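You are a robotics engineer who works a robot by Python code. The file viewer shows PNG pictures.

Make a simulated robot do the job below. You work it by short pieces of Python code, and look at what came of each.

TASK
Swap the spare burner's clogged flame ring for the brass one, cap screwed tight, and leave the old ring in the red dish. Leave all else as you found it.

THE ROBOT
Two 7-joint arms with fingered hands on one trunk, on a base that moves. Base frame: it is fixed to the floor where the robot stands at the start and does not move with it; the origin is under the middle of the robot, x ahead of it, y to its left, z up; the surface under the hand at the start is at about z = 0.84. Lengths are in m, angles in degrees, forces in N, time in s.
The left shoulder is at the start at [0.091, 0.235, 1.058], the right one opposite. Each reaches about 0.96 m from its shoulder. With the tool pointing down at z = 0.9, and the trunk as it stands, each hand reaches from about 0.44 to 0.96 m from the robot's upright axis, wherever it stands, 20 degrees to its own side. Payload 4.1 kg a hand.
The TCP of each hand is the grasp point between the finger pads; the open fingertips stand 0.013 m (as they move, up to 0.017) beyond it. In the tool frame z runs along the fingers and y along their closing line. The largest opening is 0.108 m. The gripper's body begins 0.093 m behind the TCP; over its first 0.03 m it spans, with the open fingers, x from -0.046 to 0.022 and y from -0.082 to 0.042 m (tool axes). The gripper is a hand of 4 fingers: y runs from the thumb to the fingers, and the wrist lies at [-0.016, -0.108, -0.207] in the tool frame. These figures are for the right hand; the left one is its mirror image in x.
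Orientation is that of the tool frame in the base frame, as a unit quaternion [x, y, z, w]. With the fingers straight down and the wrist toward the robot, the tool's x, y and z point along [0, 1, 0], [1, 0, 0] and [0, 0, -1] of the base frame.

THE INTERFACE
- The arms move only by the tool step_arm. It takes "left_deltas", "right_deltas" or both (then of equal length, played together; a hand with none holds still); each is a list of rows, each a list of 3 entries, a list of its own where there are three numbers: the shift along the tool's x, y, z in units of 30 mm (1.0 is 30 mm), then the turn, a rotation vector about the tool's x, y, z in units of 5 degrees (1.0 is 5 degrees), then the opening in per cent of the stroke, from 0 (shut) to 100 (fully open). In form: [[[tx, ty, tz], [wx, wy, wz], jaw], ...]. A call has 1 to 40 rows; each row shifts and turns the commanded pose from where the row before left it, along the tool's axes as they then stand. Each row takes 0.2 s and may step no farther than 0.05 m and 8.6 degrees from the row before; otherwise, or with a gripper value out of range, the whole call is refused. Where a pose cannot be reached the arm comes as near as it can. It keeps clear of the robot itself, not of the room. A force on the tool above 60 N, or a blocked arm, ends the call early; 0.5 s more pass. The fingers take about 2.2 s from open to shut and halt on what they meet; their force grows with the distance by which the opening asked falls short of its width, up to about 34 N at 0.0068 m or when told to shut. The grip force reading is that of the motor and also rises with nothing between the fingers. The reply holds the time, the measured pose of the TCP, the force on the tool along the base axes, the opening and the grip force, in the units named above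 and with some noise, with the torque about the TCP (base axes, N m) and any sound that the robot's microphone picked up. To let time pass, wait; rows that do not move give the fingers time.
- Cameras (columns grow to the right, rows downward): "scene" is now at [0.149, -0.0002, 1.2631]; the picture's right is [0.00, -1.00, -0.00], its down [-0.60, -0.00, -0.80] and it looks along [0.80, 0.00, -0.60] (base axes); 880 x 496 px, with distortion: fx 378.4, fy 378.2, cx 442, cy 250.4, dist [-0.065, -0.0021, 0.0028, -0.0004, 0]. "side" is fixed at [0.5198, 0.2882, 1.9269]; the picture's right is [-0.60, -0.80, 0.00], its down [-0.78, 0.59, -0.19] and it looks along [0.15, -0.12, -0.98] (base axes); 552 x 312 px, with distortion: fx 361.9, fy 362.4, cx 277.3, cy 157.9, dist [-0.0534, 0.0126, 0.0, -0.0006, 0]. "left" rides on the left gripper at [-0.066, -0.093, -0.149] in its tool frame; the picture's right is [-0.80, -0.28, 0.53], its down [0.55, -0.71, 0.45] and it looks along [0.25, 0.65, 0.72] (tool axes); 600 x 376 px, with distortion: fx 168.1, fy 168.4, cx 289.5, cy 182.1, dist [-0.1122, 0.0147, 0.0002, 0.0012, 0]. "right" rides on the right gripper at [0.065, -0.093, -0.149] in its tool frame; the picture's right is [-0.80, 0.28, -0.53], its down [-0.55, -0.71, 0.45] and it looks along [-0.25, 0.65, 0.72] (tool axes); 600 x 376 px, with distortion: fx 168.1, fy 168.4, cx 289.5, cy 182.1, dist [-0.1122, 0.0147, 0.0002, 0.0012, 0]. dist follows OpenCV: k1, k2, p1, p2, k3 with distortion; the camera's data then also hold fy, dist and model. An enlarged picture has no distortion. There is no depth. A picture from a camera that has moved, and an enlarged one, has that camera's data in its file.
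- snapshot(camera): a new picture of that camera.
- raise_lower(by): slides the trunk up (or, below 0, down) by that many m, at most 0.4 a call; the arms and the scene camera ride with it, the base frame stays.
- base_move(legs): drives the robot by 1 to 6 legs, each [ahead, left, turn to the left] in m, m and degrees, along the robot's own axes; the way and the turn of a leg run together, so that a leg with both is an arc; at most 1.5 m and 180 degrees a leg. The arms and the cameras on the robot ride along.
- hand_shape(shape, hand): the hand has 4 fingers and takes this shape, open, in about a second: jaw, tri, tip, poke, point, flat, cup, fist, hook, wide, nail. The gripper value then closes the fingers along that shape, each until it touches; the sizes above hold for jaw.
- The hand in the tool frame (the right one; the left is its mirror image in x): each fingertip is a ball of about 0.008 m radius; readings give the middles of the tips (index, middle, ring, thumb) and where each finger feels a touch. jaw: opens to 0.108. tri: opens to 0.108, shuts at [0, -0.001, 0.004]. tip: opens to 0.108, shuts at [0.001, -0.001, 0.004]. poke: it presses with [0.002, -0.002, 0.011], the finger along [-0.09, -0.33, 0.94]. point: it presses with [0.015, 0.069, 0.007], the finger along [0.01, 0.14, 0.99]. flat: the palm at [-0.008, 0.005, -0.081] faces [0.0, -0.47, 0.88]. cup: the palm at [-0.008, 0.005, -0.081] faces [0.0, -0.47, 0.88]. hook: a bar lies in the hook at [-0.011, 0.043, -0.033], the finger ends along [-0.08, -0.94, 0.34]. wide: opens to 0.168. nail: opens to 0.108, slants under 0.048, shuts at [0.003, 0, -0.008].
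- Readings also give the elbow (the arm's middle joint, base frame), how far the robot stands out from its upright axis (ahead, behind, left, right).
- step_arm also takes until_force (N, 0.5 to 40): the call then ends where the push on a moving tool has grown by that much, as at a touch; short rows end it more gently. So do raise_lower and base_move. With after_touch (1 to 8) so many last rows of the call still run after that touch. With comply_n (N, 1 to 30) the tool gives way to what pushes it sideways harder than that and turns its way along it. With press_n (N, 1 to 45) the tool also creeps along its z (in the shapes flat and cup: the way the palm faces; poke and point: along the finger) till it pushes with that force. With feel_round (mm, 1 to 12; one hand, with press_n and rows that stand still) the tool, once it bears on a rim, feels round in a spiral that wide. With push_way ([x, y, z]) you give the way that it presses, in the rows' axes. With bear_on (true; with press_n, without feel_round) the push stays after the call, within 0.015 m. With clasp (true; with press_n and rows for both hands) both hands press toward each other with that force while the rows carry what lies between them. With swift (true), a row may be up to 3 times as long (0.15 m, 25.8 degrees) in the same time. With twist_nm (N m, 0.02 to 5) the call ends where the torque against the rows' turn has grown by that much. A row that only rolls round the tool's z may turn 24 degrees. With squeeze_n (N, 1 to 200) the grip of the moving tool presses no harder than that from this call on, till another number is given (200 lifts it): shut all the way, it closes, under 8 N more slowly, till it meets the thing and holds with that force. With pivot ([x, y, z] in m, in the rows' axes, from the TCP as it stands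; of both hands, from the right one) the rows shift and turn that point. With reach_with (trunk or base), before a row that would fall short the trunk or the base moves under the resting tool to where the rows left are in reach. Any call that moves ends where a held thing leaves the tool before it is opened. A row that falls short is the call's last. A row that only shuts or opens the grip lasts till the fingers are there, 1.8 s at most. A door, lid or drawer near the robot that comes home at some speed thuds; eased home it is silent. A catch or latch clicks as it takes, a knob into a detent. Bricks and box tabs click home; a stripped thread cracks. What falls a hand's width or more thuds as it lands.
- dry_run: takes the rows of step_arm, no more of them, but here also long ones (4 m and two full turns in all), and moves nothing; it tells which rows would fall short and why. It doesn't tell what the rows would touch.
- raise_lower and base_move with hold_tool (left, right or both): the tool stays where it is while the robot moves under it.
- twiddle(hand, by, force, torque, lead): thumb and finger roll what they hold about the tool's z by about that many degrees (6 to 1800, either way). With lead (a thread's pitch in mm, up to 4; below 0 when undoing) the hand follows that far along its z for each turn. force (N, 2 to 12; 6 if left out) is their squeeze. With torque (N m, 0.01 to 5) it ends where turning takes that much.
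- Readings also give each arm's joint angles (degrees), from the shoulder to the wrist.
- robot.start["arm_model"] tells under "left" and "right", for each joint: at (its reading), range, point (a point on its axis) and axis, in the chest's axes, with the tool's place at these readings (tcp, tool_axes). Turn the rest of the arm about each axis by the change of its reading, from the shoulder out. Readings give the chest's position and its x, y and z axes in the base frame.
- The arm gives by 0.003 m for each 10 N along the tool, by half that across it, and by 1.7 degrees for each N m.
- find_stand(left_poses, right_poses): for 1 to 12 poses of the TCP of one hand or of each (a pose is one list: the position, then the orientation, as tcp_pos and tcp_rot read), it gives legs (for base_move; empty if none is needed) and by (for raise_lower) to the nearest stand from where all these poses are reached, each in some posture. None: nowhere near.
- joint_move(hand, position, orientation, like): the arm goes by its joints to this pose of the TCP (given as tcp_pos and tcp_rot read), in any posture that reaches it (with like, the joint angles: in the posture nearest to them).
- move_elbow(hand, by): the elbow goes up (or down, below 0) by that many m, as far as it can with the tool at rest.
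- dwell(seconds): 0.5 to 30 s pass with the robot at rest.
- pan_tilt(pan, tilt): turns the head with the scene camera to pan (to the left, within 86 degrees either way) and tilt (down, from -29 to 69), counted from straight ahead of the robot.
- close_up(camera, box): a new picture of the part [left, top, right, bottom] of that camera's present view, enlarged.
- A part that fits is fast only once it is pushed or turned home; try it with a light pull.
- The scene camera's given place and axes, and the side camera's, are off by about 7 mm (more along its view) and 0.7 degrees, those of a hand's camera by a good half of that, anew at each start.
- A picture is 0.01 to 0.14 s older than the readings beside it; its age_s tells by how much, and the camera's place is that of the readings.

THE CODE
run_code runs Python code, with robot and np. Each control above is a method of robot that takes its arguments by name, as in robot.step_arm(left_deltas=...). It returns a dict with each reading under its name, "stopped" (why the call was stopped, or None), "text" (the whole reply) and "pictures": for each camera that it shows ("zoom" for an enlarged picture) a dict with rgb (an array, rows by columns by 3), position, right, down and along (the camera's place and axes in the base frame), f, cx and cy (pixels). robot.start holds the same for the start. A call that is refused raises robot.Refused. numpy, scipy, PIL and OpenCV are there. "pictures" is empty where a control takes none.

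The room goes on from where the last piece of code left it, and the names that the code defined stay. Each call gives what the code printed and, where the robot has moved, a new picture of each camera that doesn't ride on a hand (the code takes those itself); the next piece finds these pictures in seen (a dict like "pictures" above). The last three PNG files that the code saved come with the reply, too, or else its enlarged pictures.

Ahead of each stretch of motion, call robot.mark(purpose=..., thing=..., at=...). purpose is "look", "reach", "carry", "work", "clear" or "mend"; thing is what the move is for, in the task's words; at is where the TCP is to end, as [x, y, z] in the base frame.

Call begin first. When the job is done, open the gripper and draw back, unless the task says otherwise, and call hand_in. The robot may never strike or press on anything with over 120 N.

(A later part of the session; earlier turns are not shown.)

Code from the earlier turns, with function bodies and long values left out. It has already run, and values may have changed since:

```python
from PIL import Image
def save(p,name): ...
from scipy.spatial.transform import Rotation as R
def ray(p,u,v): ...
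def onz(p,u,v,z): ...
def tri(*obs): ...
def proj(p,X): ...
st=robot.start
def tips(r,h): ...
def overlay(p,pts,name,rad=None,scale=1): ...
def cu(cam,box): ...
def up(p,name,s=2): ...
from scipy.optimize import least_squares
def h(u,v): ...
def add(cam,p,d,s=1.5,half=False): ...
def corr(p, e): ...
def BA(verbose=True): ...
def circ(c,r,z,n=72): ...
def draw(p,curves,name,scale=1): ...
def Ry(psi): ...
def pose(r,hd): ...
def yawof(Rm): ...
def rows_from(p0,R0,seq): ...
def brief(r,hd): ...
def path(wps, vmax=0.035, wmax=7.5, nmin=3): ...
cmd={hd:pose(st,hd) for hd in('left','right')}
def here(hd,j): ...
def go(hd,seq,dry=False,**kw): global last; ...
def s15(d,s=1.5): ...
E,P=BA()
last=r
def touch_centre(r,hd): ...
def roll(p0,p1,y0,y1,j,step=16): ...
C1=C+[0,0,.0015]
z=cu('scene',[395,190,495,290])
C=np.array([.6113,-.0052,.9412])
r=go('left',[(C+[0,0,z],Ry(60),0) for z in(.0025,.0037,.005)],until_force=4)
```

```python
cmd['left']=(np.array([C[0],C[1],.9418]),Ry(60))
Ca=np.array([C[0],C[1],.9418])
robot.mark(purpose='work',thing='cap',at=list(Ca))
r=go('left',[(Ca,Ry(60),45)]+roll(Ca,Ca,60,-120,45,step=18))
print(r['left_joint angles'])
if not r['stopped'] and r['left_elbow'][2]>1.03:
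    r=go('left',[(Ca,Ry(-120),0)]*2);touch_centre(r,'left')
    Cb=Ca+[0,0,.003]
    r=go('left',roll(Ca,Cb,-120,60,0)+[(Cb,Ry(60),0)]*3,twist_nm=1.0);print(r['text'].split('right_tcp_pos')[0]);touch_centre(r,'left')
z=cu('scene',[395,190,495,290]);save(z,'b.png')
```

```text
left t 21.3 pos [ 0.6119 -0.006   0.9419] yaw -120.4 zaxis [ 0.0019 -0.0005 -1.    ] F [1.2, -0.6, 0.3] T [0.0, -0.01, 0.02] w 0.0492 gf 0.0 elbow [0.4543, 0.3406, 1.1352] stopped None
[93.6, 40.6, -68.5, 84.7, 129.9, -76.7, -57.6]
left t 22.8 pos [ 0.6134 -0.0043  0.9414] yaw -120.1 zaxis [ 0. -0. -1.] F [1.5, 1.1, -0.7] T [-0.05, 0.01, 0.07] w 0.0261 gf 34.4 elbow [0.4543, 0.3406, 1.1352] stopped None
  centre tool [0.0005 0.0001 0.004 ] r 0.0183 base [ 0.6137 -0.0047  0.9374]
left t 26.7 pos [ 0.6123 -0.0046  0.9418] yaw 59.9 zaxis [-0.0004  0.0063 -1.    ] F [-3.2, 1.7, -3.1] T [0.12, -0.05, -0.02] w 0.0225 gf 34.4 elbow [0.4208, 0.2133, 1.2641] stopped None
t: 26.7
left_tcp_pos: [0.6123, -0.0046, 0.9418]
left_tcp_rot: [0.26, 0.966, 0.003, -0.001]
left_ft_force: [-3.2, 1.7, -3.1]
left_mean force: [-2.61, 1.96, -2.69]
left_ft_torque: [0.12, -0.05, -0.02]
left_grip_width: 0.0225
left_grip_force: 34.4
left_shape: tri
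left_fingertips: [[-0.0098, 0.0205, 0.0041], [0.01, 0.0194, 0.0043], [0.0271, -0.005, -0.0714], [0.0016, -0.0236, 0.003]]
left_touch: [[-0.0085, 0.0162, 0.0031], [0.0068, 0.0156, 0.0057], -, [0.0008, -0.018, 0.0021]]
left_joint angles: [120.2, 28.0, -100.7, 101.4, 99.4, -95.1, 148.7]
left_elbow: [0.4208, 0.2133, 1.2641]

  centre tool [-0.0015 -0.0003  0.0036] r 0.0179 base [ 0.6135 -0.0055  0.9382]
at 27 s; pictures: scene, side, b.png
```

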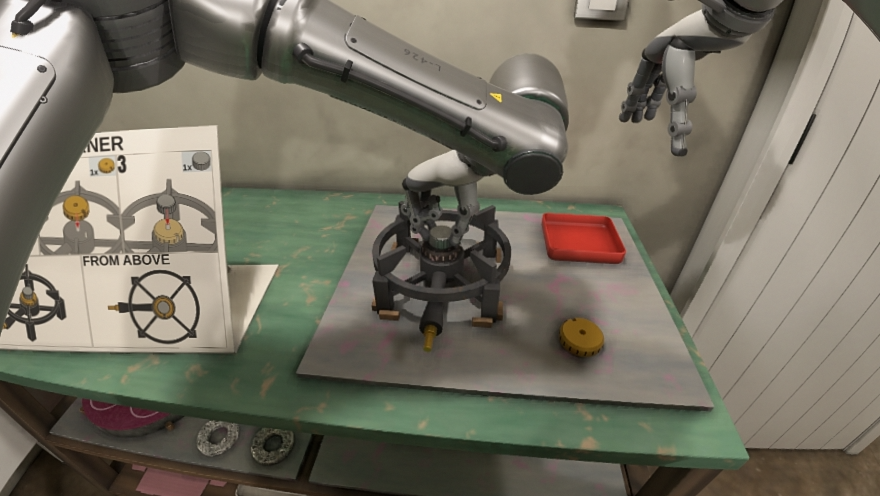

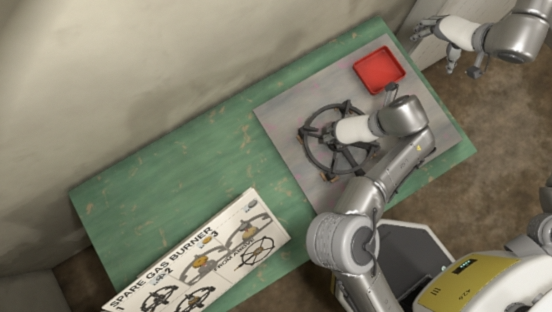

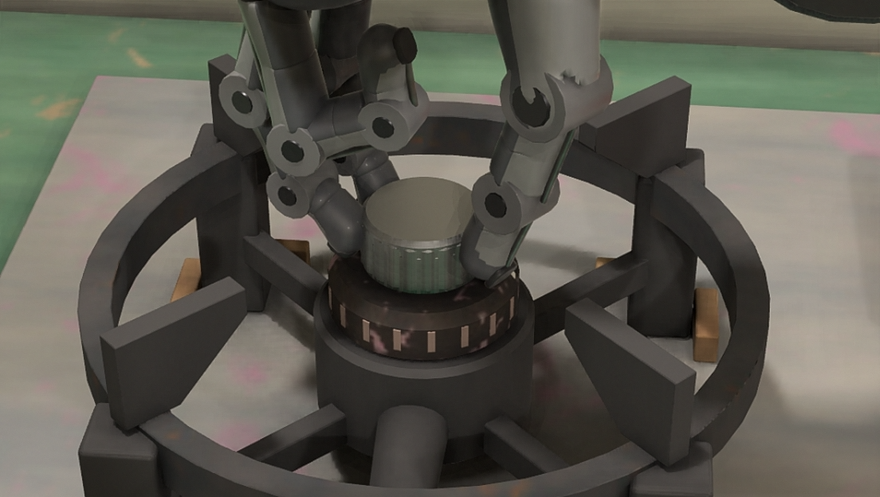

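```python
def undo_stroke(z):
    Ca=np.array([C[0],C[1],z]);Cb=Ca+[0,0,.003]
    robot.mark(purpose='work',thing='cap',at=list(Cb))
    r=go('left',[(Ca,Ry(60),45)]+roll(Ca,Ca,60,-120,45,step=18))
    assert not r['stopped'] and r['left_elbow'][2]>1.03
    r=go('left',[(Ca,Ry(-120),0)]*2);touch_centre(r,'left')
    r=go('left',roll(Ca,Cb,-120,60,0)+[(Cb,Ry(60),0)]*3,twist_nm=1.0);print('mean',r.get('left_mean force'));touch_centre(r,'left')
    print([k for k in r if k not in st])
    z=cu('scene',[395,190,495,290]);save(z,'b.png');return r
r=undo_stroke(.9428)
```

```text
left t 29.8 pos [ 0.6117 -0.0044  0.942 ] yaw -120.1 zaxis [ 0.0019 -0.0005 -1.    ] F [0.6, 0.9, -1.3] T [0.01, 0.03, 0.0] w 0.0504 gf 0.0 elbow [0.4507, 0.3409, 1.1427] stopped None
left t 31.7 pos [ 0.6109 -0.004   0.9419] yaw -120.1 zaxis [ 0.0005  0.0019 -1.    ] F [1.9, 1.1, -0.1] T [-0.05, 0.02, -0.02] w 0.0259 gf 33.7 elbow [0.4517, 0.3419, 1.1415] stopped None
  centre tool [-0.0002  0.0002  0.0028] r 0.0179 base [ 0.6106 -0.0041  0.9391]
left t 35.6 pos [ 0.6124 -0.0055  0.9435] yaw 59.7 zaxis [ 0.0074  0.0042 -1.    ] F [-3.0, -0.2, -2.5] T [0.02, 0.0, -0.03] w 0.0237 gf 34.0 elbow [0.4113, 0.2058, 1.2812] stopped None
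mean [-2.68, -0.51, -2.22]
  centre tool [-0.0001  0.0001  0.0024] r 0.0181 base [ 0.6126 -0.0054  0.9411]
['left_mean force', 'left_touch', 'right_mean force', "left joints allow a turn about the tool's z of"]
at 36 s; pictures: scene, side, b.png
```

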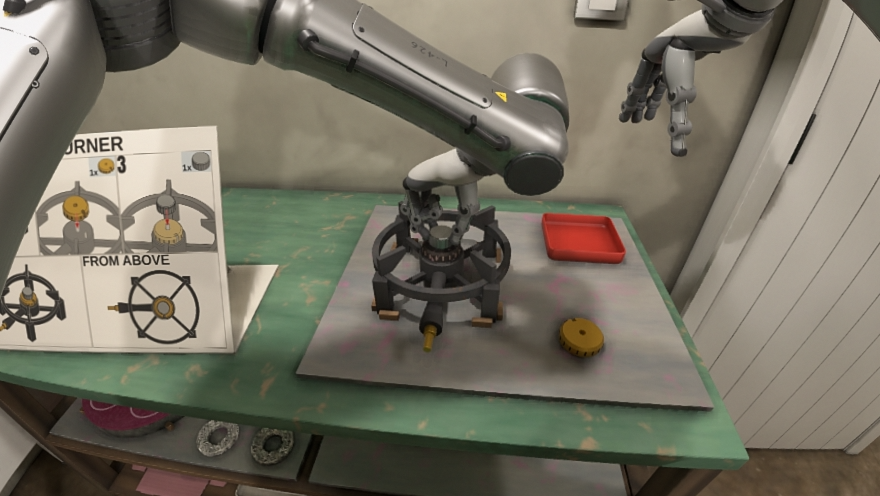

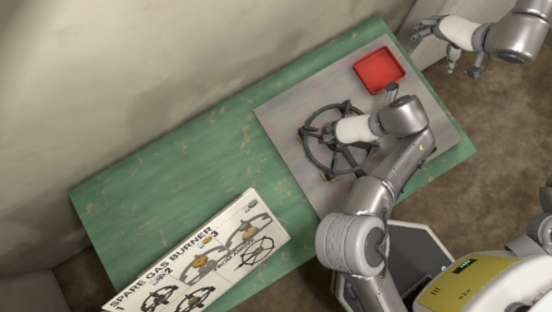

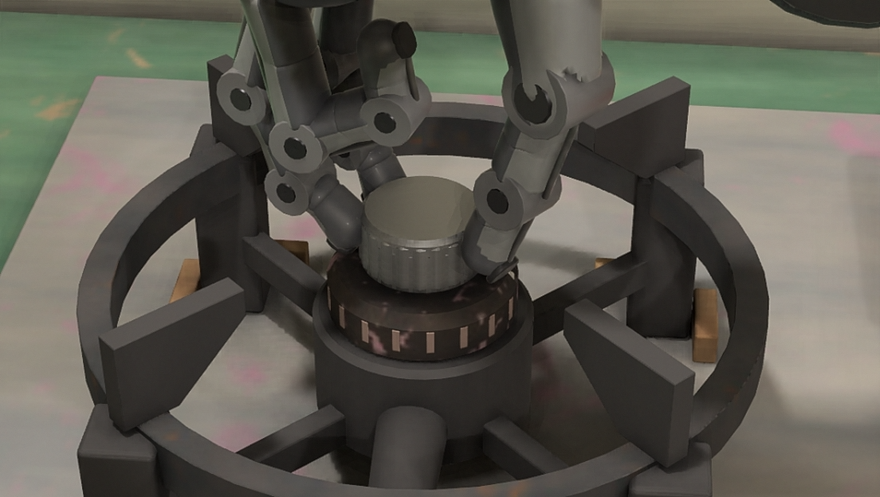

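```python
r=undo_stroke(.9435)
```

```text
left t 38.7 pos [ 0.6128 -0.005   0.9431] yaw -120.0 zaxis [ 0.0028 -0.0049 -1.    ] F [-0.4, 0.6, 1.0] T [0.02, 0.01, -0.04] w 0.0495 gf 0.1 elbow [0.4528, 0.3462, 1.1425] stopped None
left t 40.2 pos [ 0.6125 -0.0045  0.943 ] yaw -120.3 zaxis [-0.0005 -0.0019 -1.    ] F [0.0, -1.4, 0.0] T [-0.05, 0.04, 0.0] w 0.027 gf 23.7 elbow [0.4507, 0.3392, 1.1445] stopped None
  centre tool [-0.0002  0.0008  0.0035] r 0.0175 base [ 0.6119 -0.0051  0.9395]
left t 44.1 pos [ 0.6114 -0.0031  0.9434] yaw 60.0 zaxis [ 0.0035  0.0053 -1.    ] F [-3.5, 0.1, -5.0] T [0.11, -0.06, -0.02] w 0.0221 gf 34.0 elbow [0.4105, 0.2012, 1.287] stopped None
mean [-3.19, 1.3, -4.77]
  centre tool [ 0.0004 -0.0003  0.0037] r 0.0175 base [ 0.6109 -0.0031  0.9397]
['left_mean force', 'left_touch', 'right_mean force', "left joints allow a turn about the tool's z of"]
at 44 s; pictures: scene, side, b.png
```

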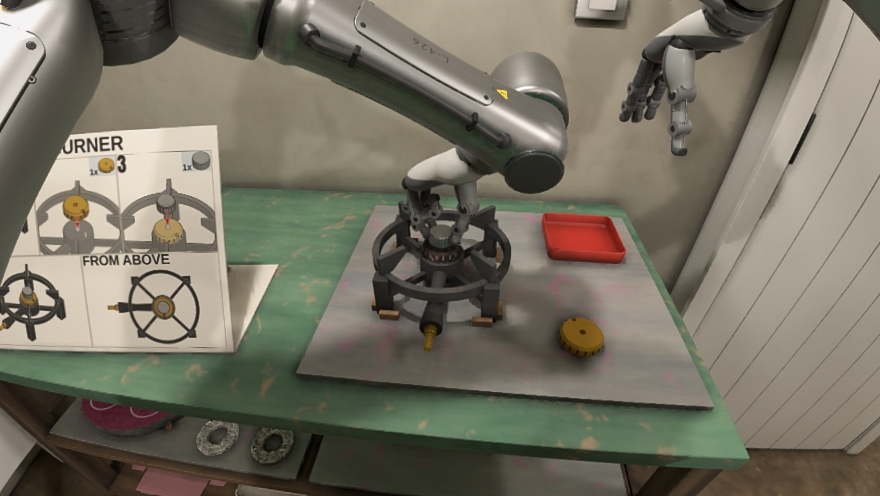

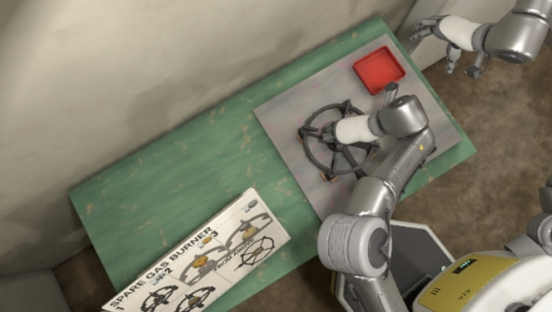

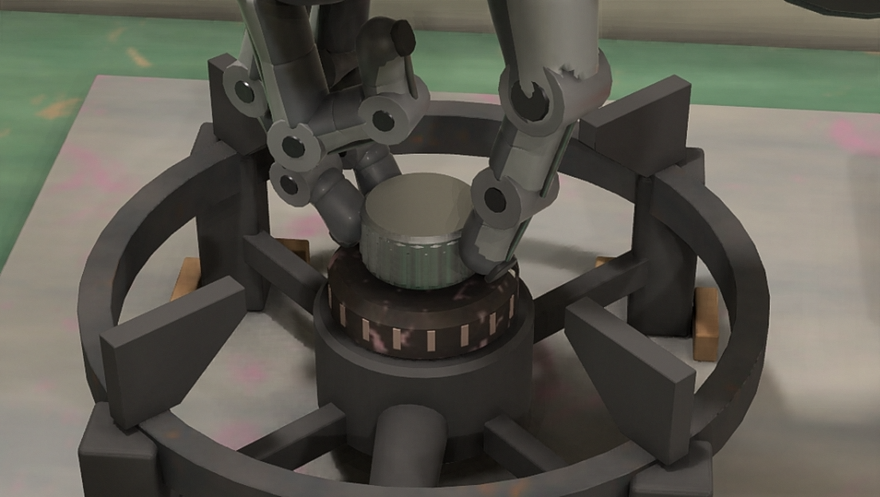

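```python
r=undo_stroke(.9442)
```

```text
left t 47.2 pos [ 0.6128 -0.0042  0.9421] yaw -120.5 zaxis [ 0.0005  0.0019 -1.    ] F [0.5, 0.1, -1.0] T [0.0, 0.01, -0.02] w 0.0493 gf 0.0 elbow [0.4533, 0.3381, 1.1419] stopped None
left t 49.1 pos [ 0.6128 -0.0038  0.942 ] yaw -120.5 zaxis [-0.0033  0.003  -1.    ] F [2.2, 0.3, -0.2] T [-0.02, 0.02, -0.08] w 0.0248 gf 34.5 elbow [0.4507, 0.3388, 1.1437] stopped None
  centre tool [-0.0007  0.0007  0.0028] r 0.0183 base [ 0.6118 -0.004   0.9392]
left t 53.0 pos [ 0.6119 -0.005   0.944 ] yaw 59.4 zaxis [ 0.0102 -0.0007 -0.9999] F [-4.7, -1.1, -3.2] T [0.03, 0.0, -0.02] w 0.0238 gf 33.8 elbow [0.4076, 0.1978, 1.2897] stopped None
mean [-4.59, -0.14, -4.35]
  centre tool [-0.0005  0.0003  0.003 ] r 0.0183 base [ 0.6125 -0.005   0.941 ]
['left_mean force', 'left_touch', 'right_mean force', "left joints allow a turn about the tool's z of"]
at 53 s; pictures: scene, side, b.png
```

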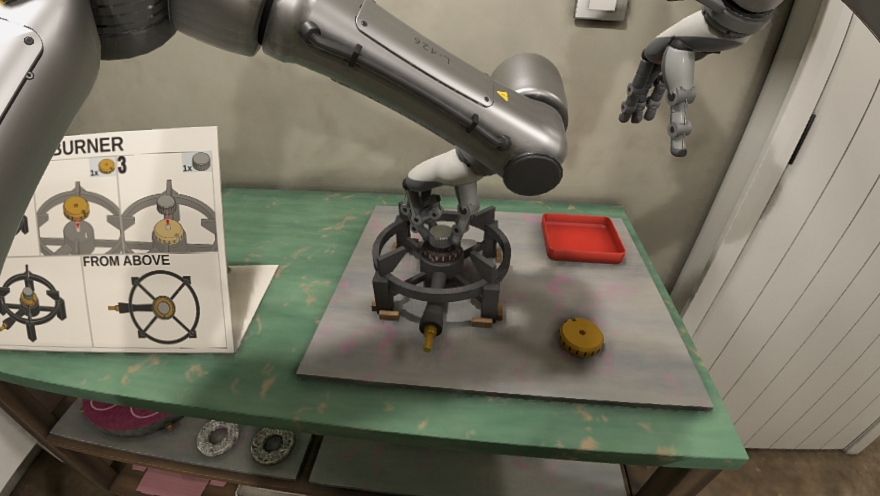

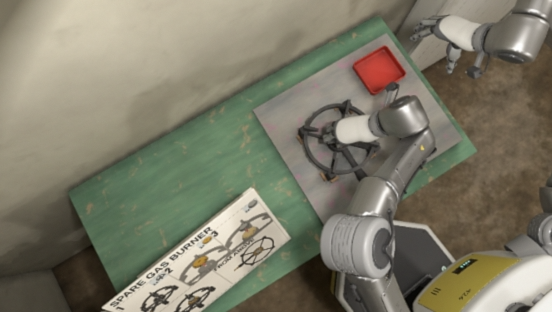

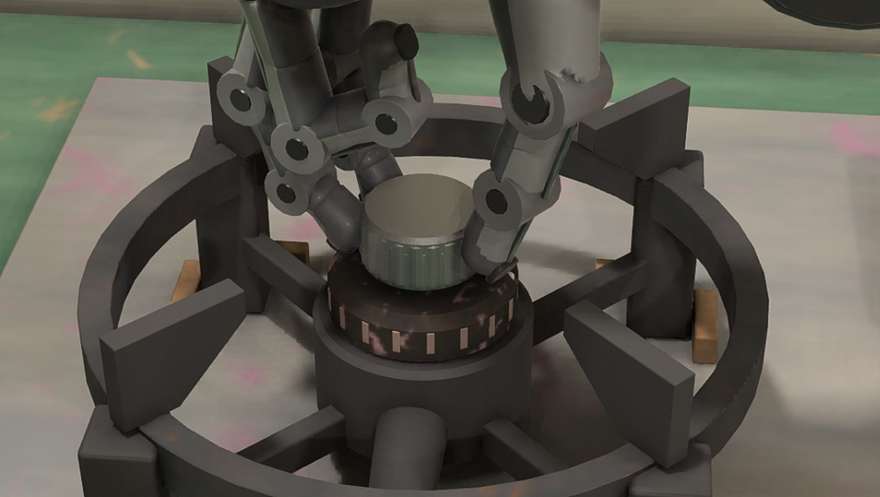

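```python
C[0]-=.0007
r=undo_stroke(.946)
```

```text
left t 56.0 pos [ 0.6114 -0.0065  0.9442] yaw -120.3 zaxis [ 0.0062 -0.0079 -0.9999] F [0.1, 0.2, 0.1] T [0.0, 0.05, -0.02] w 0.0489 gf 0.0 elbow [0.4522, 0.3415, 1.1468] stopped None
left t 57.5 pos [ 0.6114 -0.0061  0.9438] yaw -120.1 zaxis [ 0.0014 -0.0025 -1.    ] F [0.7, 1.1, 0.8] T [-0.02, 0.02, -0.03] w 0.0272 gf 23.8 elbow [0.4522, 0.3415, 1.1468] stopped None
  centre tool [-0.0006 -0.0012  0.0032] r 0.0185 base [ 0.6114 -0.0048  0.9406]
left t 61.4 pos [ 0.6107 -0.0055  0.9453] yaw 59.6 zaxis [-0.0005 -0.0019 -1.    ] F [3.3, 1.5, -3.8] T [0.1, -0.11, -0.02] w 0.023 gf 34.3 elbow [0.4015, 0.1974, 1.2935] stopped None
mean [3.63, 0.66, -4.1]
  centre tool [0.0003 0.0005 0.0032] r 0.0184 base [ 0.6108 -0.0049  0.9421]
['left_mean force', 'left_touch', 'right_mean force', "left joints allow a turn about the tool's z of"]
at 61 s; pictures: scene, side, b.png
```

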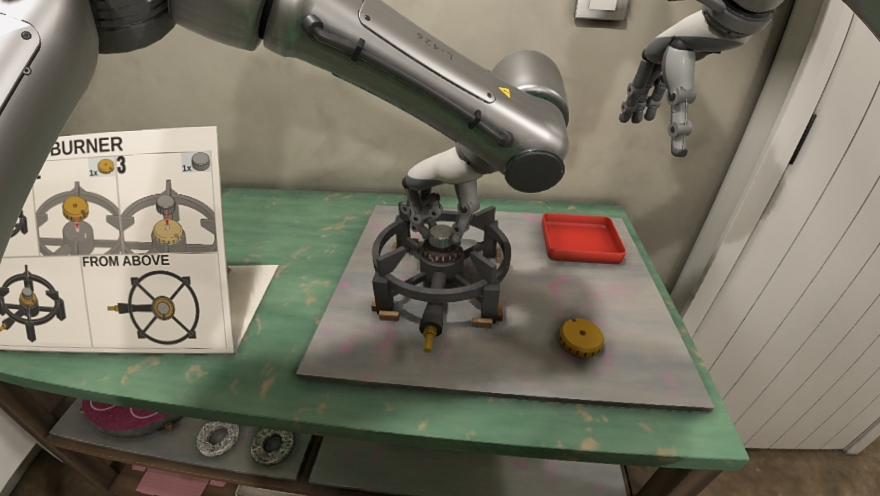

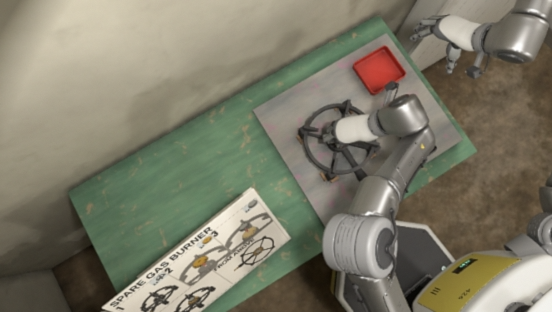

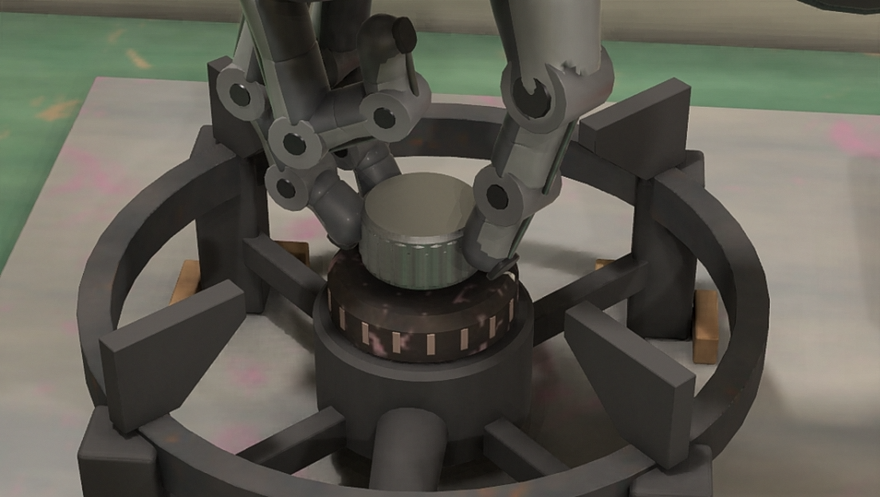

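```python
g0=cu('scene',[410,215,475,275])
C[0]+=.0003
r=undo_stroke(.9466)
g1=cu('scene',[410,215,475,275])
Image.fromarray(np.hstack([g0['rgb'][:,220:660],g1['rgb'][:,220:660]]).astype('uint8')).save('b.png')
```

```text
left t 64.6 pos [ 0.6103 -0.0059  0.9453] yaw -120.5 zaxis [ 0.0009 -0.0044 -1.    ] F [-0.1, -0.3, -0.2] T [-0.02, 0.01, 0.04] w 0.0501 gf 0.0 elbow [0.4517, 0.3418, 1.1498] stopped None
left t 66.1 pos [ 0.6108 -0.0059  0.9448] yaw -120.3 zaxis [-0.0005 -0.0019 -1.    ] F [-0.2, 0.5, -0.4] T [-0.06, 0.02, -0.01] w 0.0297 gf 24.2 elbow [0.4533, 0.338, 1.1486] stopped None
  centre tool [-0.0007  0.0002  0.0029] r 0.0184 base [ 0.6101 -0.0058  0.9419]
left t 70.0 pos [ 0.6117 -0.0051  0.9473] yaw 59.1 zaxis [ 0.0049  0.0028 -1.    ] F [-1.7, -0.1, -3.0] T [0.08, -0.07, -0.06] w 0.0242 gf 33.7 elbow [0.3997, 0.1951, 1.2973] stopped None
mean [-1.08, -0.16, -3.13]
  centre tool [-0.0006  0.0002  0.003 ] r 0.0178 base [ 0.6123 -0.0052  0.9443]
['left_mean force', 'left_touch', 'right_mean force', "left joints allow a turn about the tool's z of"]
at 70 s; pictures: scene, side, b.png
```

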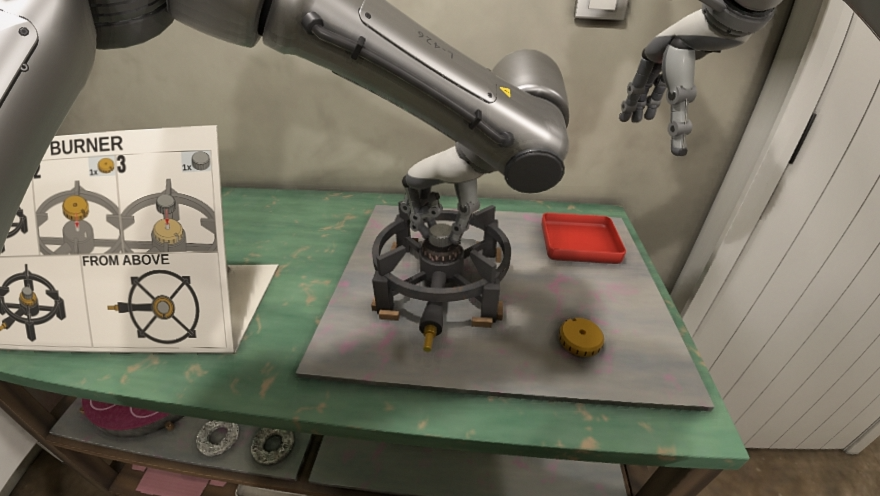

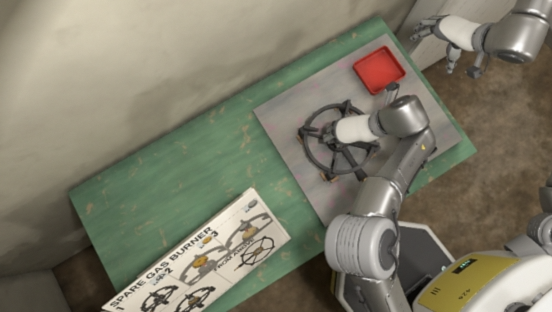

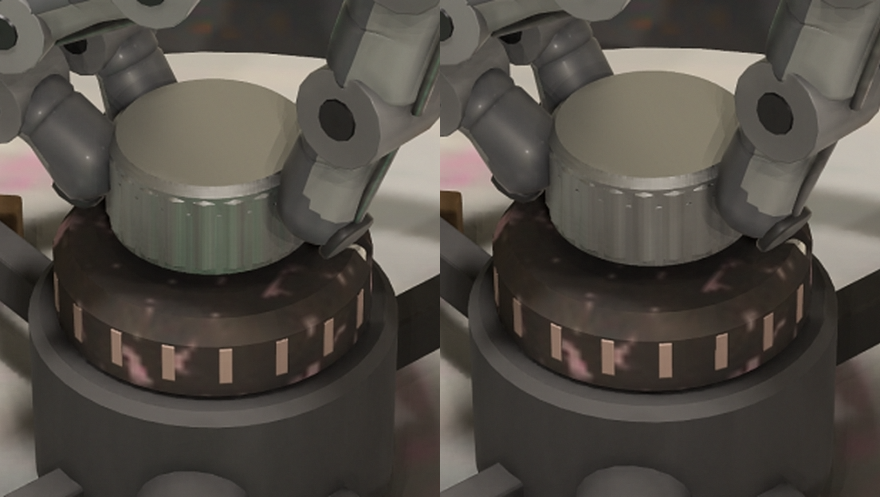

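```python
zc=.9466;nst=7
for i in range(3):
    zc+=.00065
    r=undo_stroke(zc);nst+=1
    if r['left_mean force'][2]>-1.4: print('free?');break
print(nst,zc)
g2=cu('scene',[410,215,475,275])
Image.fromarray(np.hstack([g1['rgb'][:,220:660],g2['rgb'][:,220:660]]).astype('uint8')).save('b.png')
```

```text
left t 73.1 pos [ 0.6108 -0.0054  0.9443] yaw -120.7 zaxis [-0.0019  0.0005 -1.    ] F [0.0, 0.4, -0.6] T [0.0, 0.0, 0.01] w 0.0497 gf 0.0 elbow [0.4534, 0.3405, 1.1465] stopped None
left t 75.0 pos [ 0.6111 -0.0052  0.9444] yaw -120.6 zaxis [-0.0033  0.003  -1.    ] F [0.6, -0.4, 0.9] T [-0.04, 0.05, 0.03] w 0.0246 gf 33.3 elbow [0.4534, 0.3405, 1.1465] stopped None
  centre tool [-0.0003 -0.0004  0.003 ] r 0.0185 base [ 0.611  -0.0047  0.9414]
left t 78.9 pos [ 0.6119 -0.0029  0.946 ] yaw 59.4 zaxis [ 0.0035  0.0053 -1.    ] F [-1.9, 2.9, -3.3] T [0.1, -0.03, -0.06] w 0.0231 gf 34.3 elbow [0.4068, 0.2021, 1.287] stopped None
mean [-1.54, 2.24, -3.7]
  centre tool [ 0.0004 -0.0002  0.0033] r 0.0178 base [ 0.6115 -0.0028  0.9427]
['left_mean force', 'left_touch', 'right_mean force', "left joints allow a turn about the tool's z of"]
left t 82.0 pos [ 0.6124 -0.0051  0.946 ] yaw -120.6 zaxis [ 0.0014 -0.0025 -1.    ] F [0.0, -0.2, 0.3] T [0.01, -0.02, 0.0] w 0.0498 gf 0.1 elbow [0.4517, 0.3403, 1.1449] stopped None
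left t 83.5 pos [ 0.6124 -0.0054  0.9456] yaw -120.5 zaxis [ 0. -0. -1.] F [0.4, -0.5, 0.0] T [0.01, 0.05, -0.07] w 0.0291 gf 24.1 elbow [0.4523, 0.3408, 1.1463] stopped None
  centre tool [-0.0017 -0.0011  0.0028] r 0.0185 base [ 0.6115 -0.0036  0.9428]
left t 87.4 pos [ 0.6123 -0.0052  0.9479] yaw 59.3 zaxis [ 0.0035  0.0053 -1.    ] F [2.2, 0.3, -1.6] T [0.02, -0.04, -0.01] w 0.0242 gf 34.7 elbow [0.4027, 0.2031, 1.2935] stopped None
mean [1.55, 0.7, -1.49]
  centre tool [ 0.0009 -0.0009  0.003 ] r 0.0179 base [ 0.611  -0.0055  0.9449]
['left_mean force', 'left_touch', 'right_mean force', "left joints allow a turn about the tool's z of"]
left t 90.5 pos [ 0.6123 -0.0052  0.9445] yaw -120.9 zaxis [-0.0005 -0.0019 -1.    ] F [0.5, 0.0, 0.3] T [0.01, -0.01, -0.03] w 0.0476 gf 0.0 elbow [0.4511, 0.3415, 1.1484] stopped None
left t 92.0 pos [ 0.6124 -0.0053  0.9446] yaw -120.6 zaxis [-0.0005 -0.0019 -1.    ] F [-1.2, -1.0, 0.5] T [-0.03, 0.1, 0.03] w 0.0246 gf 24.0 elbow [0.4511, 0.3415, 1.1484] stopped None
  centre tool [-0.001  -0.0007  0.0039] r 0.0181 base [ 0.6119 -0.0042  0.9407]
left t 94.5 pos [ 0.6092 -0.0098  0.9459] yaw -34.5 zaxis [ 0.001  -0.0062 -1.    ] F [-3.2, -6.1, 1.0] T [0.04, 0.03, 0.04] w 0.0 gf 33.5 elbow [0.392, 0.3625, 1.2694] stopped stopped in row 9 (left hand): the held thing left the tool; the commanded pose is now the measured one
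mean None
['left_touch', "left joints allow a turn about the tool's z of", 'stopped in row 9 (left hand)']
Traceback (most recent call last):
  File "code24", line 6, in <module>
    if r['left_mean force'][2]>-1.4: print('free?');break
       ~^^^^^^^^^^^^^^^^^^^
KeyError: 'left_mean force'
at 95 s; pictures: scene, side, b.png
```

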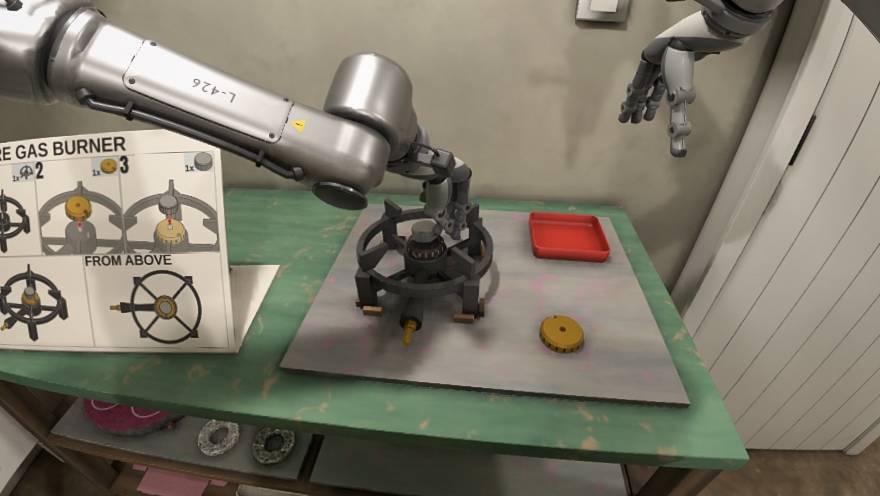

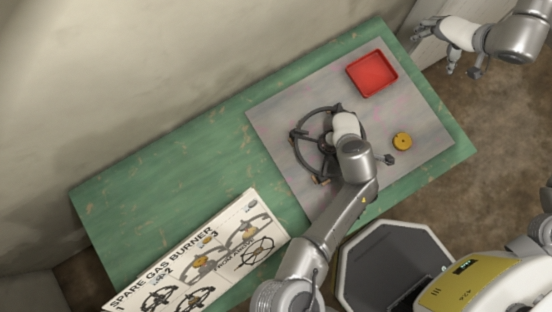

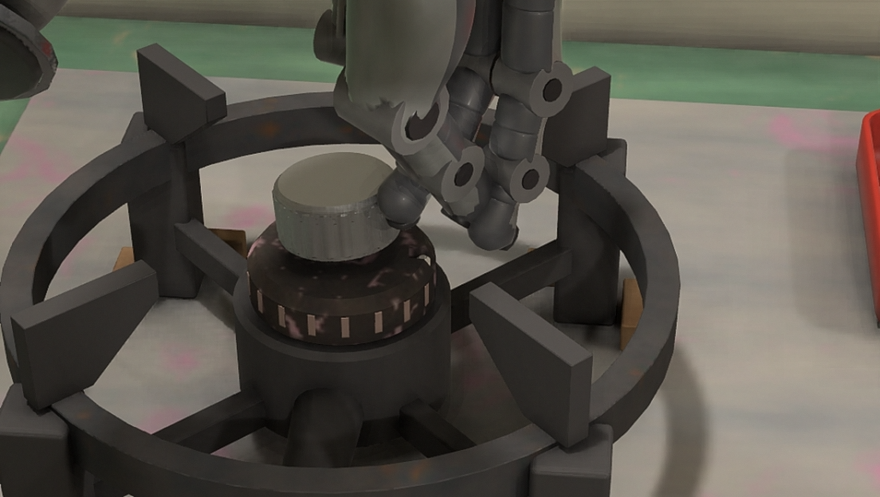

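```python
print(last['text']);print(tips(last,'left'))
sc=seen['scene'];sdp=seen['side']
print({k:v for k,v in sc.items() if k!='rgb'})
g3=cu('scene',[395,205,465,275]);save(g3,'a.png')
hl=robot.snapshot(camera='left')['pictures']['left'];up(hl,'b.png',1.5)
hr=cu('right',[30,110,150,230]);up(hr,'c.png',1.5)
cs=corr(sc,E['scene'])
for n,uv,z in[('matFR',(690,403),.852),('matFL',(281,366),.852),('hole',(562,329),.8688),('cap',(425,228),.9505)]:
    print(n,onz(cs,*uv,z),onz(cs,*uv,z)-P[n])
```

```text
t: 94.5
left_tcp_pos: [0.6092, -0.0098, 0.9459]
left_tcp_rot: [0.885, 0.466, -0.001, 0.003]
left_ft_force: [-3.2, -6.1, 1.0]
left_ft_torque: [0.04, 0.03, 0.04]
left_grip_width: 0.0
left_grip_force: 33.5
left_shape: tri
left_fingertips: [[-0.0121, 0.0083, 0.0056], [0.0111, -0.0061, -0.0041], [0.0273, -0.0033, -0.071], [-0.0039, 0.0068, -0.004]]
left_touch: [-, [0.014, -0.0046, -0.0043], -, -]
left_joint angles: [117.6, 50.3, -107.7, 119.7, 70.7, -40.2, 72.9]
left_elbow: [0.392, 0.3625, 1.2694]
right_tcp_pos: [0.6239, -0.2722, 1.0967]
right_tcp_rot: [0.707, 0.708, 0.0, -0.001]
right_ft_force: [0.2, 0.9, 0.5]
right_ft_torque: [-0.01, 0.02, -0.03]
right_grip_width: 0.1076
right_grip_force: 0.1
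right_shape: jaw
right_fingertips: [[0.009, 0.0613, 0.0048], [-0.0102, 0.0616, 0.0034], [-0.028, 0.0623, -0.0002], [-0.0069, -0.0612, 0.0015]]
right_joint angles: [82.1, 70.1, -38.0, 93.2, -103.4, 96.4, -142.3]
right_elbow: [0.338, -0.5188, 1.1395]
left joints allow a turn about the tool's z of: [200.0, -160.0]
trunk travel left (down, up): [-0.549, 0.391]
robot x, y, heading: [-0.0022, -0.0001, -0.1]
stands out: [0.706, 0.289, 0.438, 0.598]
chest position: [0.0043, -0.0012, 1.0433]
chest axes: [[1.0, 0.0006, -0.0037], [-0.0006, 1.0, 0.0004], [0.0037, -0.0004, 1.0]]
head pan, tilt: [0.1, 36.7]
stopped in row 9 (left hand): the held thing left the tool; the commanded pose is now the measured one
[[ 0.6092 -0.0245  0.9404]
 [ 0.6104  0.0028  0.9499]
 [ 0.6219  0.015   1.0168]
 [ 0.6126 -0.0168  0.9499]]
{'position': array([ 0.1481, -0.    ,  1.2631]), 'right': array([ 0.0021, -1.    , -0.0004]), 'down': array([-0.6008, -0.0009, -0.7994]), 'along': array([ 0.7994,  0.002 , -0.6008]), 'f': 378.4, 'cx': 442.0, 'cy': 250.4, 'fy': 378.2, 'dist': array([-0.065 , -0.0021,  0.0028, -0.0004,  0.    ]), 'model': 'radial', 'age_s': 0.032}
matFR [ 0.3897 -0.301   0.852 ] [ 0.0064  0.0266 -0.0002]
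matFL [0.4444 0.2034 0.852 ] [0.0101 0.0267 0.0002]
hole [ 0.4932 -0.1661  0.8688] [ 0.0067  0.0273 -0.    ]
cap [0.6156 0.0214 0.9505] [0.0057 0.0262 0.0059]
at 95 s; pictures: a.png, b.png, c.png
```

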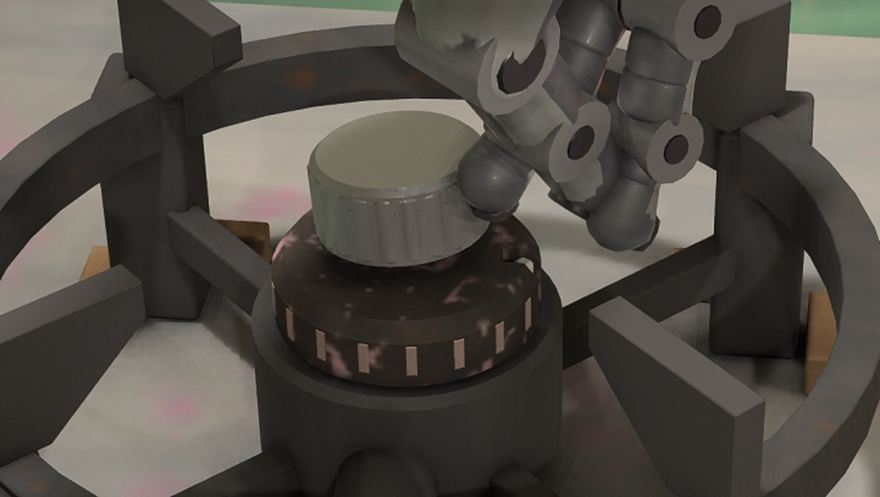

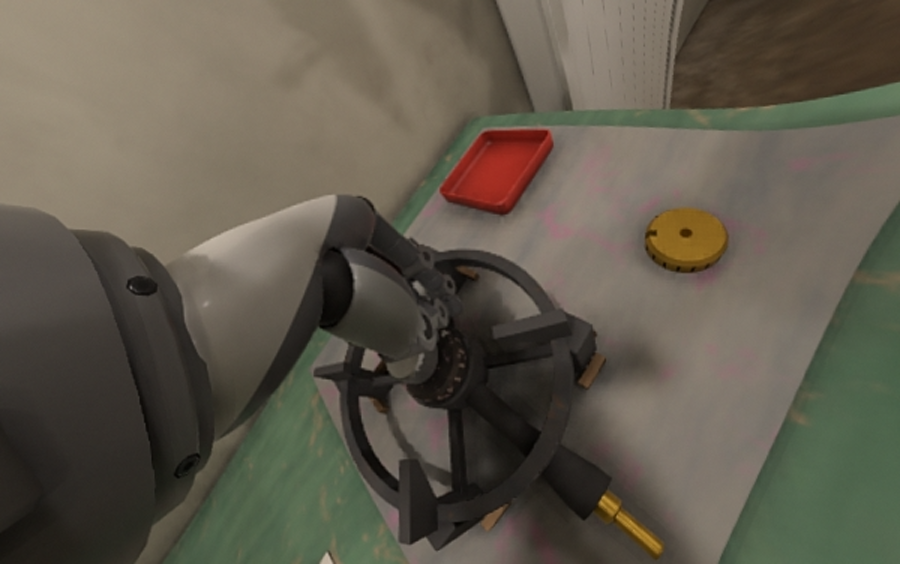

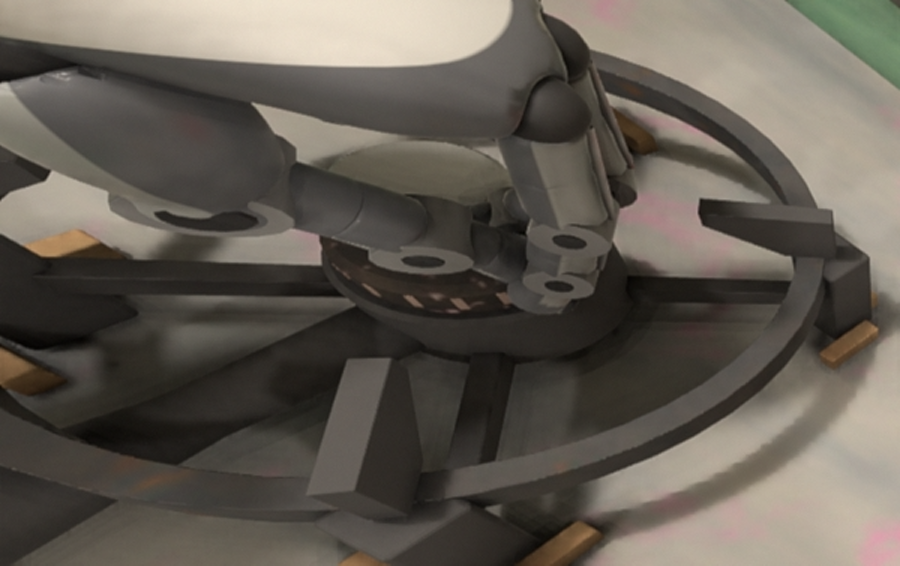

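```python
p,Rm=cmd['left'];y=yawof(Rm)
q=p+[-.003,-.007,.002]
robot.mark(purpose='mend',thing='cap',at=list(q))
r=go('left',[(p+[-.001,-.003,0.0005],Ry(y),0),(q,Ry(y),0),(q,Ry(y),58),(q,Ry(y),58)],squeeze_n=12)
print(r['text'].split('right_tcp_pos')[0]);print([k for k in r if k not in st])
g4=cu('scene',[395,205,465,275]);save(g4,'a.png')
hl2=cu('left',[230,190,360,300]);up(hl2,'b.png',1.5)
hr2=cu('right',[30,110,150,230]);up(hr2,'c.png',1.5)
```

```text
left t 96.3 pos [ 0.6082 -0.0155  0.9471] yaw -34.5 zaxis [-0.001   0.0062 -1.    ] F [0.0, 0.3, 0.0] T [0.03, 0.0, -0.02] w 0.0628 gf 0.1 elbow [0.3942, 0.3564, 1.2701] stopped None
t: 96.3
left_tcp_pos: [0.6082, -0.0155, 0.9471]
left_tcp_rot: [0.885, 0.466, 0.001, -0.003]
left_ft_force: [0.0, 0.3, 0.0]
left_mean force: [0.12, 0.15, 0.01]
left_ft_torque: [0.03, 0.0, -0.02]
left_grip_width: 0.0628
left_grip_force: 0.1
left_shape: tri
left_fingertips: [[-0.0098, 0.0395, 0.0047], [0.01, 0.039, 0.0036], [0.0266, -0.0081, -0.0599], [0.0037, -0.0404, 0.0031]]
left_joint angles: [118.0, 49.5, -107.3, 119.5, 71.4, -41.0, 73.1]
left_elbow: [0.3942, 0.3564, 1.2701]

['left_mean force', 'right_mean force', "left joints allow a turn about the tool's z of"]
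at 96 s; pictures: scene, side, a.png, b.png, c.png
```

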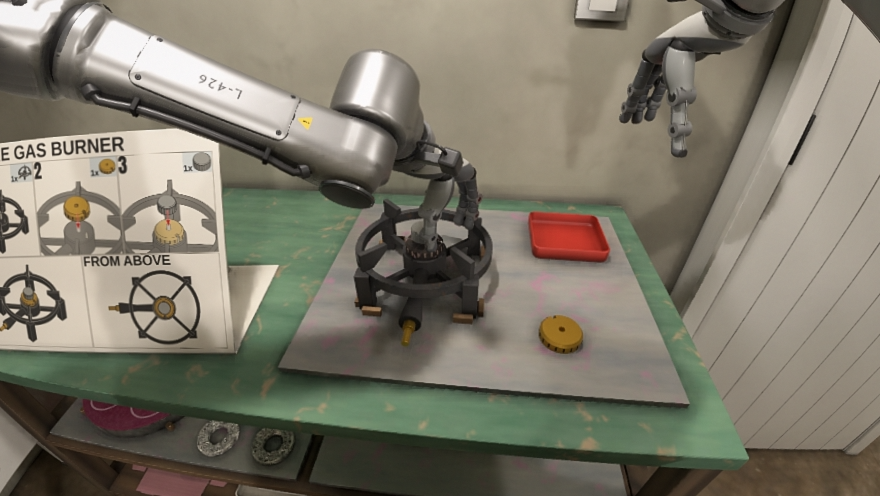

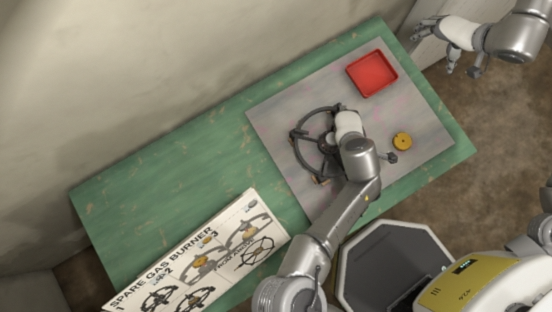

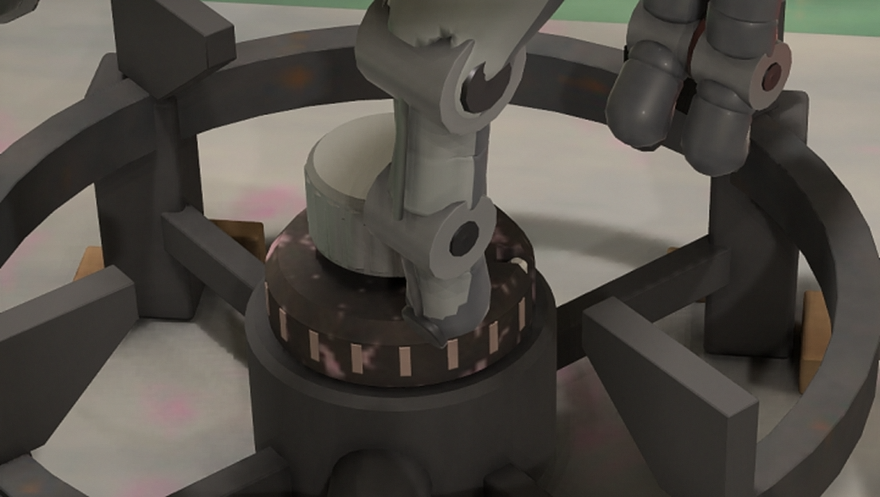

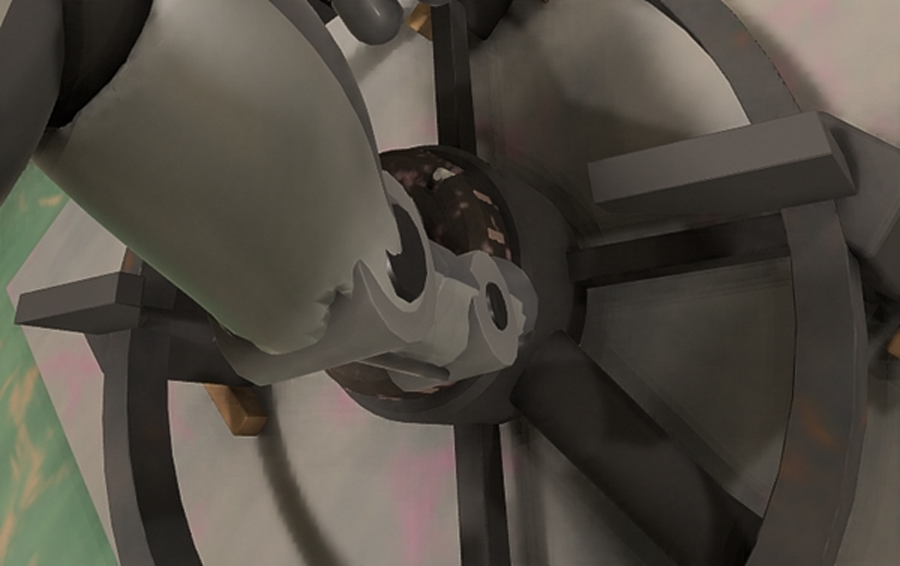

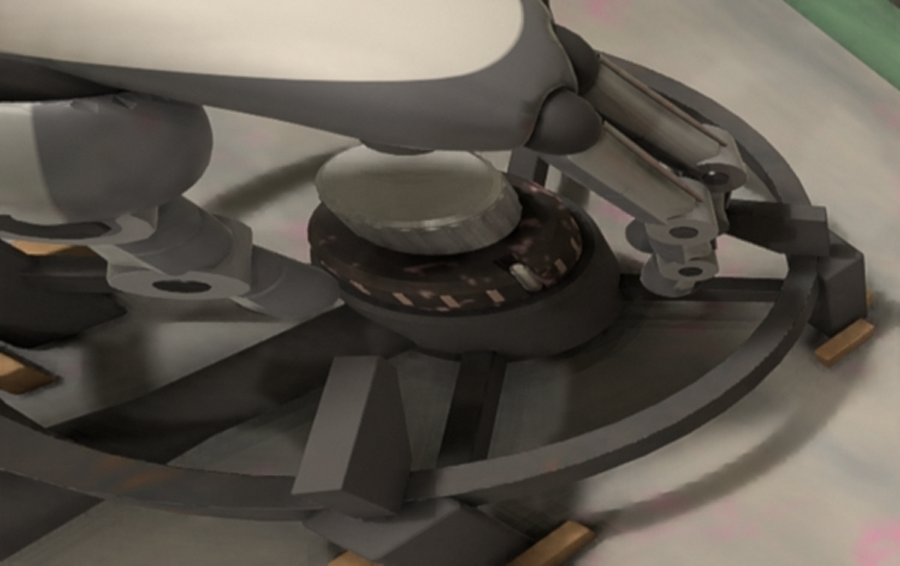

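```python
c0=np.array([.6105,-.0048,0])
def fit2d(ob):
    def mv(X,x): return R.from_euler('z',x[2]).apply(X-c0)+c0+[x[0],x[1],0]
    def res(x): return np.concatenate([(proj(corr(p,E[c]),mv(P[n],x))[0]-uv)/p['f']*np.linalg.norm(P[n]-p['position'])*1000 for c,p,n,uv in ob])
    s=least_squares(res,[0,0,0.]);print('shift',s.x[:2],'rot',np.degrees(s.x[2]),'res mm',np.round(s.fun,1));return s.x
k=lambda u,v,s=1.5:np.array([(u+.5)/s-.5,(v+.5)/s-.5])
ob=[('scene',g4,'NLi',(123,272)),('scene',g4,'NRi',(599,305)),('scene',g4,'NRo',(745,411)),('scene',g4,'FLi',(222,31)),('scene',g4,'pin',(520,266))]
fit2d(ob)
ob2=[('right',hr2,'NRi',k(356,356)),('right',hr2,'NRo',k(317,495)),('right',hr2,'FRo',k(826,214)),('right',hr2,'pin',k(519,270))]
fit2d(ob2)
ob3=[('left',hl2,'NRi',k(591,183)),('left',hl2,'NRo',k(826,133)),('left',hl2,'FLi',k(117,286)),('left',hl2,'FLo',k(18,309)),('left',hl2,'pin',k(441,173))]
fit2d(ob3)
x=fit2d(ob+ob2+ob3)
cc=c0+[x[0],x[1],0]
draw(corr(g4,E['scene']),[circ(cc,.017,.9505),circ(cc,.019,.9335),circ(cc,.029,.9235),circ(cc,.0335,.9105)],'a.png')
draw(corr(hr2,E['right']),[circ(cc,.017,.9505),circ(cc,.019,.9335),circ(cc,.029,.9235),circ(cc,.0335,.9105)],'b.png',1.5)
```

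```text
shift [0.0084 0.027 ] rot -0.6577355768256431 res mm [ 0.6  0.3 -0.1  0.1 -0.4 -0.1 -0.   0.1 -0.  -0.2]
shift [0.0104 0.0283] rot -0.6249498654696091 res mm [ 0.8  1.1 -0.2 -1.9 -0.9  1.1 -0.4  0.5]
shift [0.0091 0.0271] rot -0.49103622783531525 res mm [ 0.1  0.1 -0.6 -0.1  0.4  0.1  0.5 -0.1  0.1  0.5]
shift [0.0098 0.0277] rot -0.534463628327371 res mm [ 0.2 -0.4 -0.6 -0.7 -1.  -1.1 -0.7 -0.6 -0.7 -1.1  0.9  2.6  0.2 -0.3 -0.8  1.9 -0.4  1.8 -0.8  0.3 -1.6  0.2 -0.2  0.2 -0.1 -0.1 -0.6  0.7]
at 96 s; pictures: a.png, b.png
```

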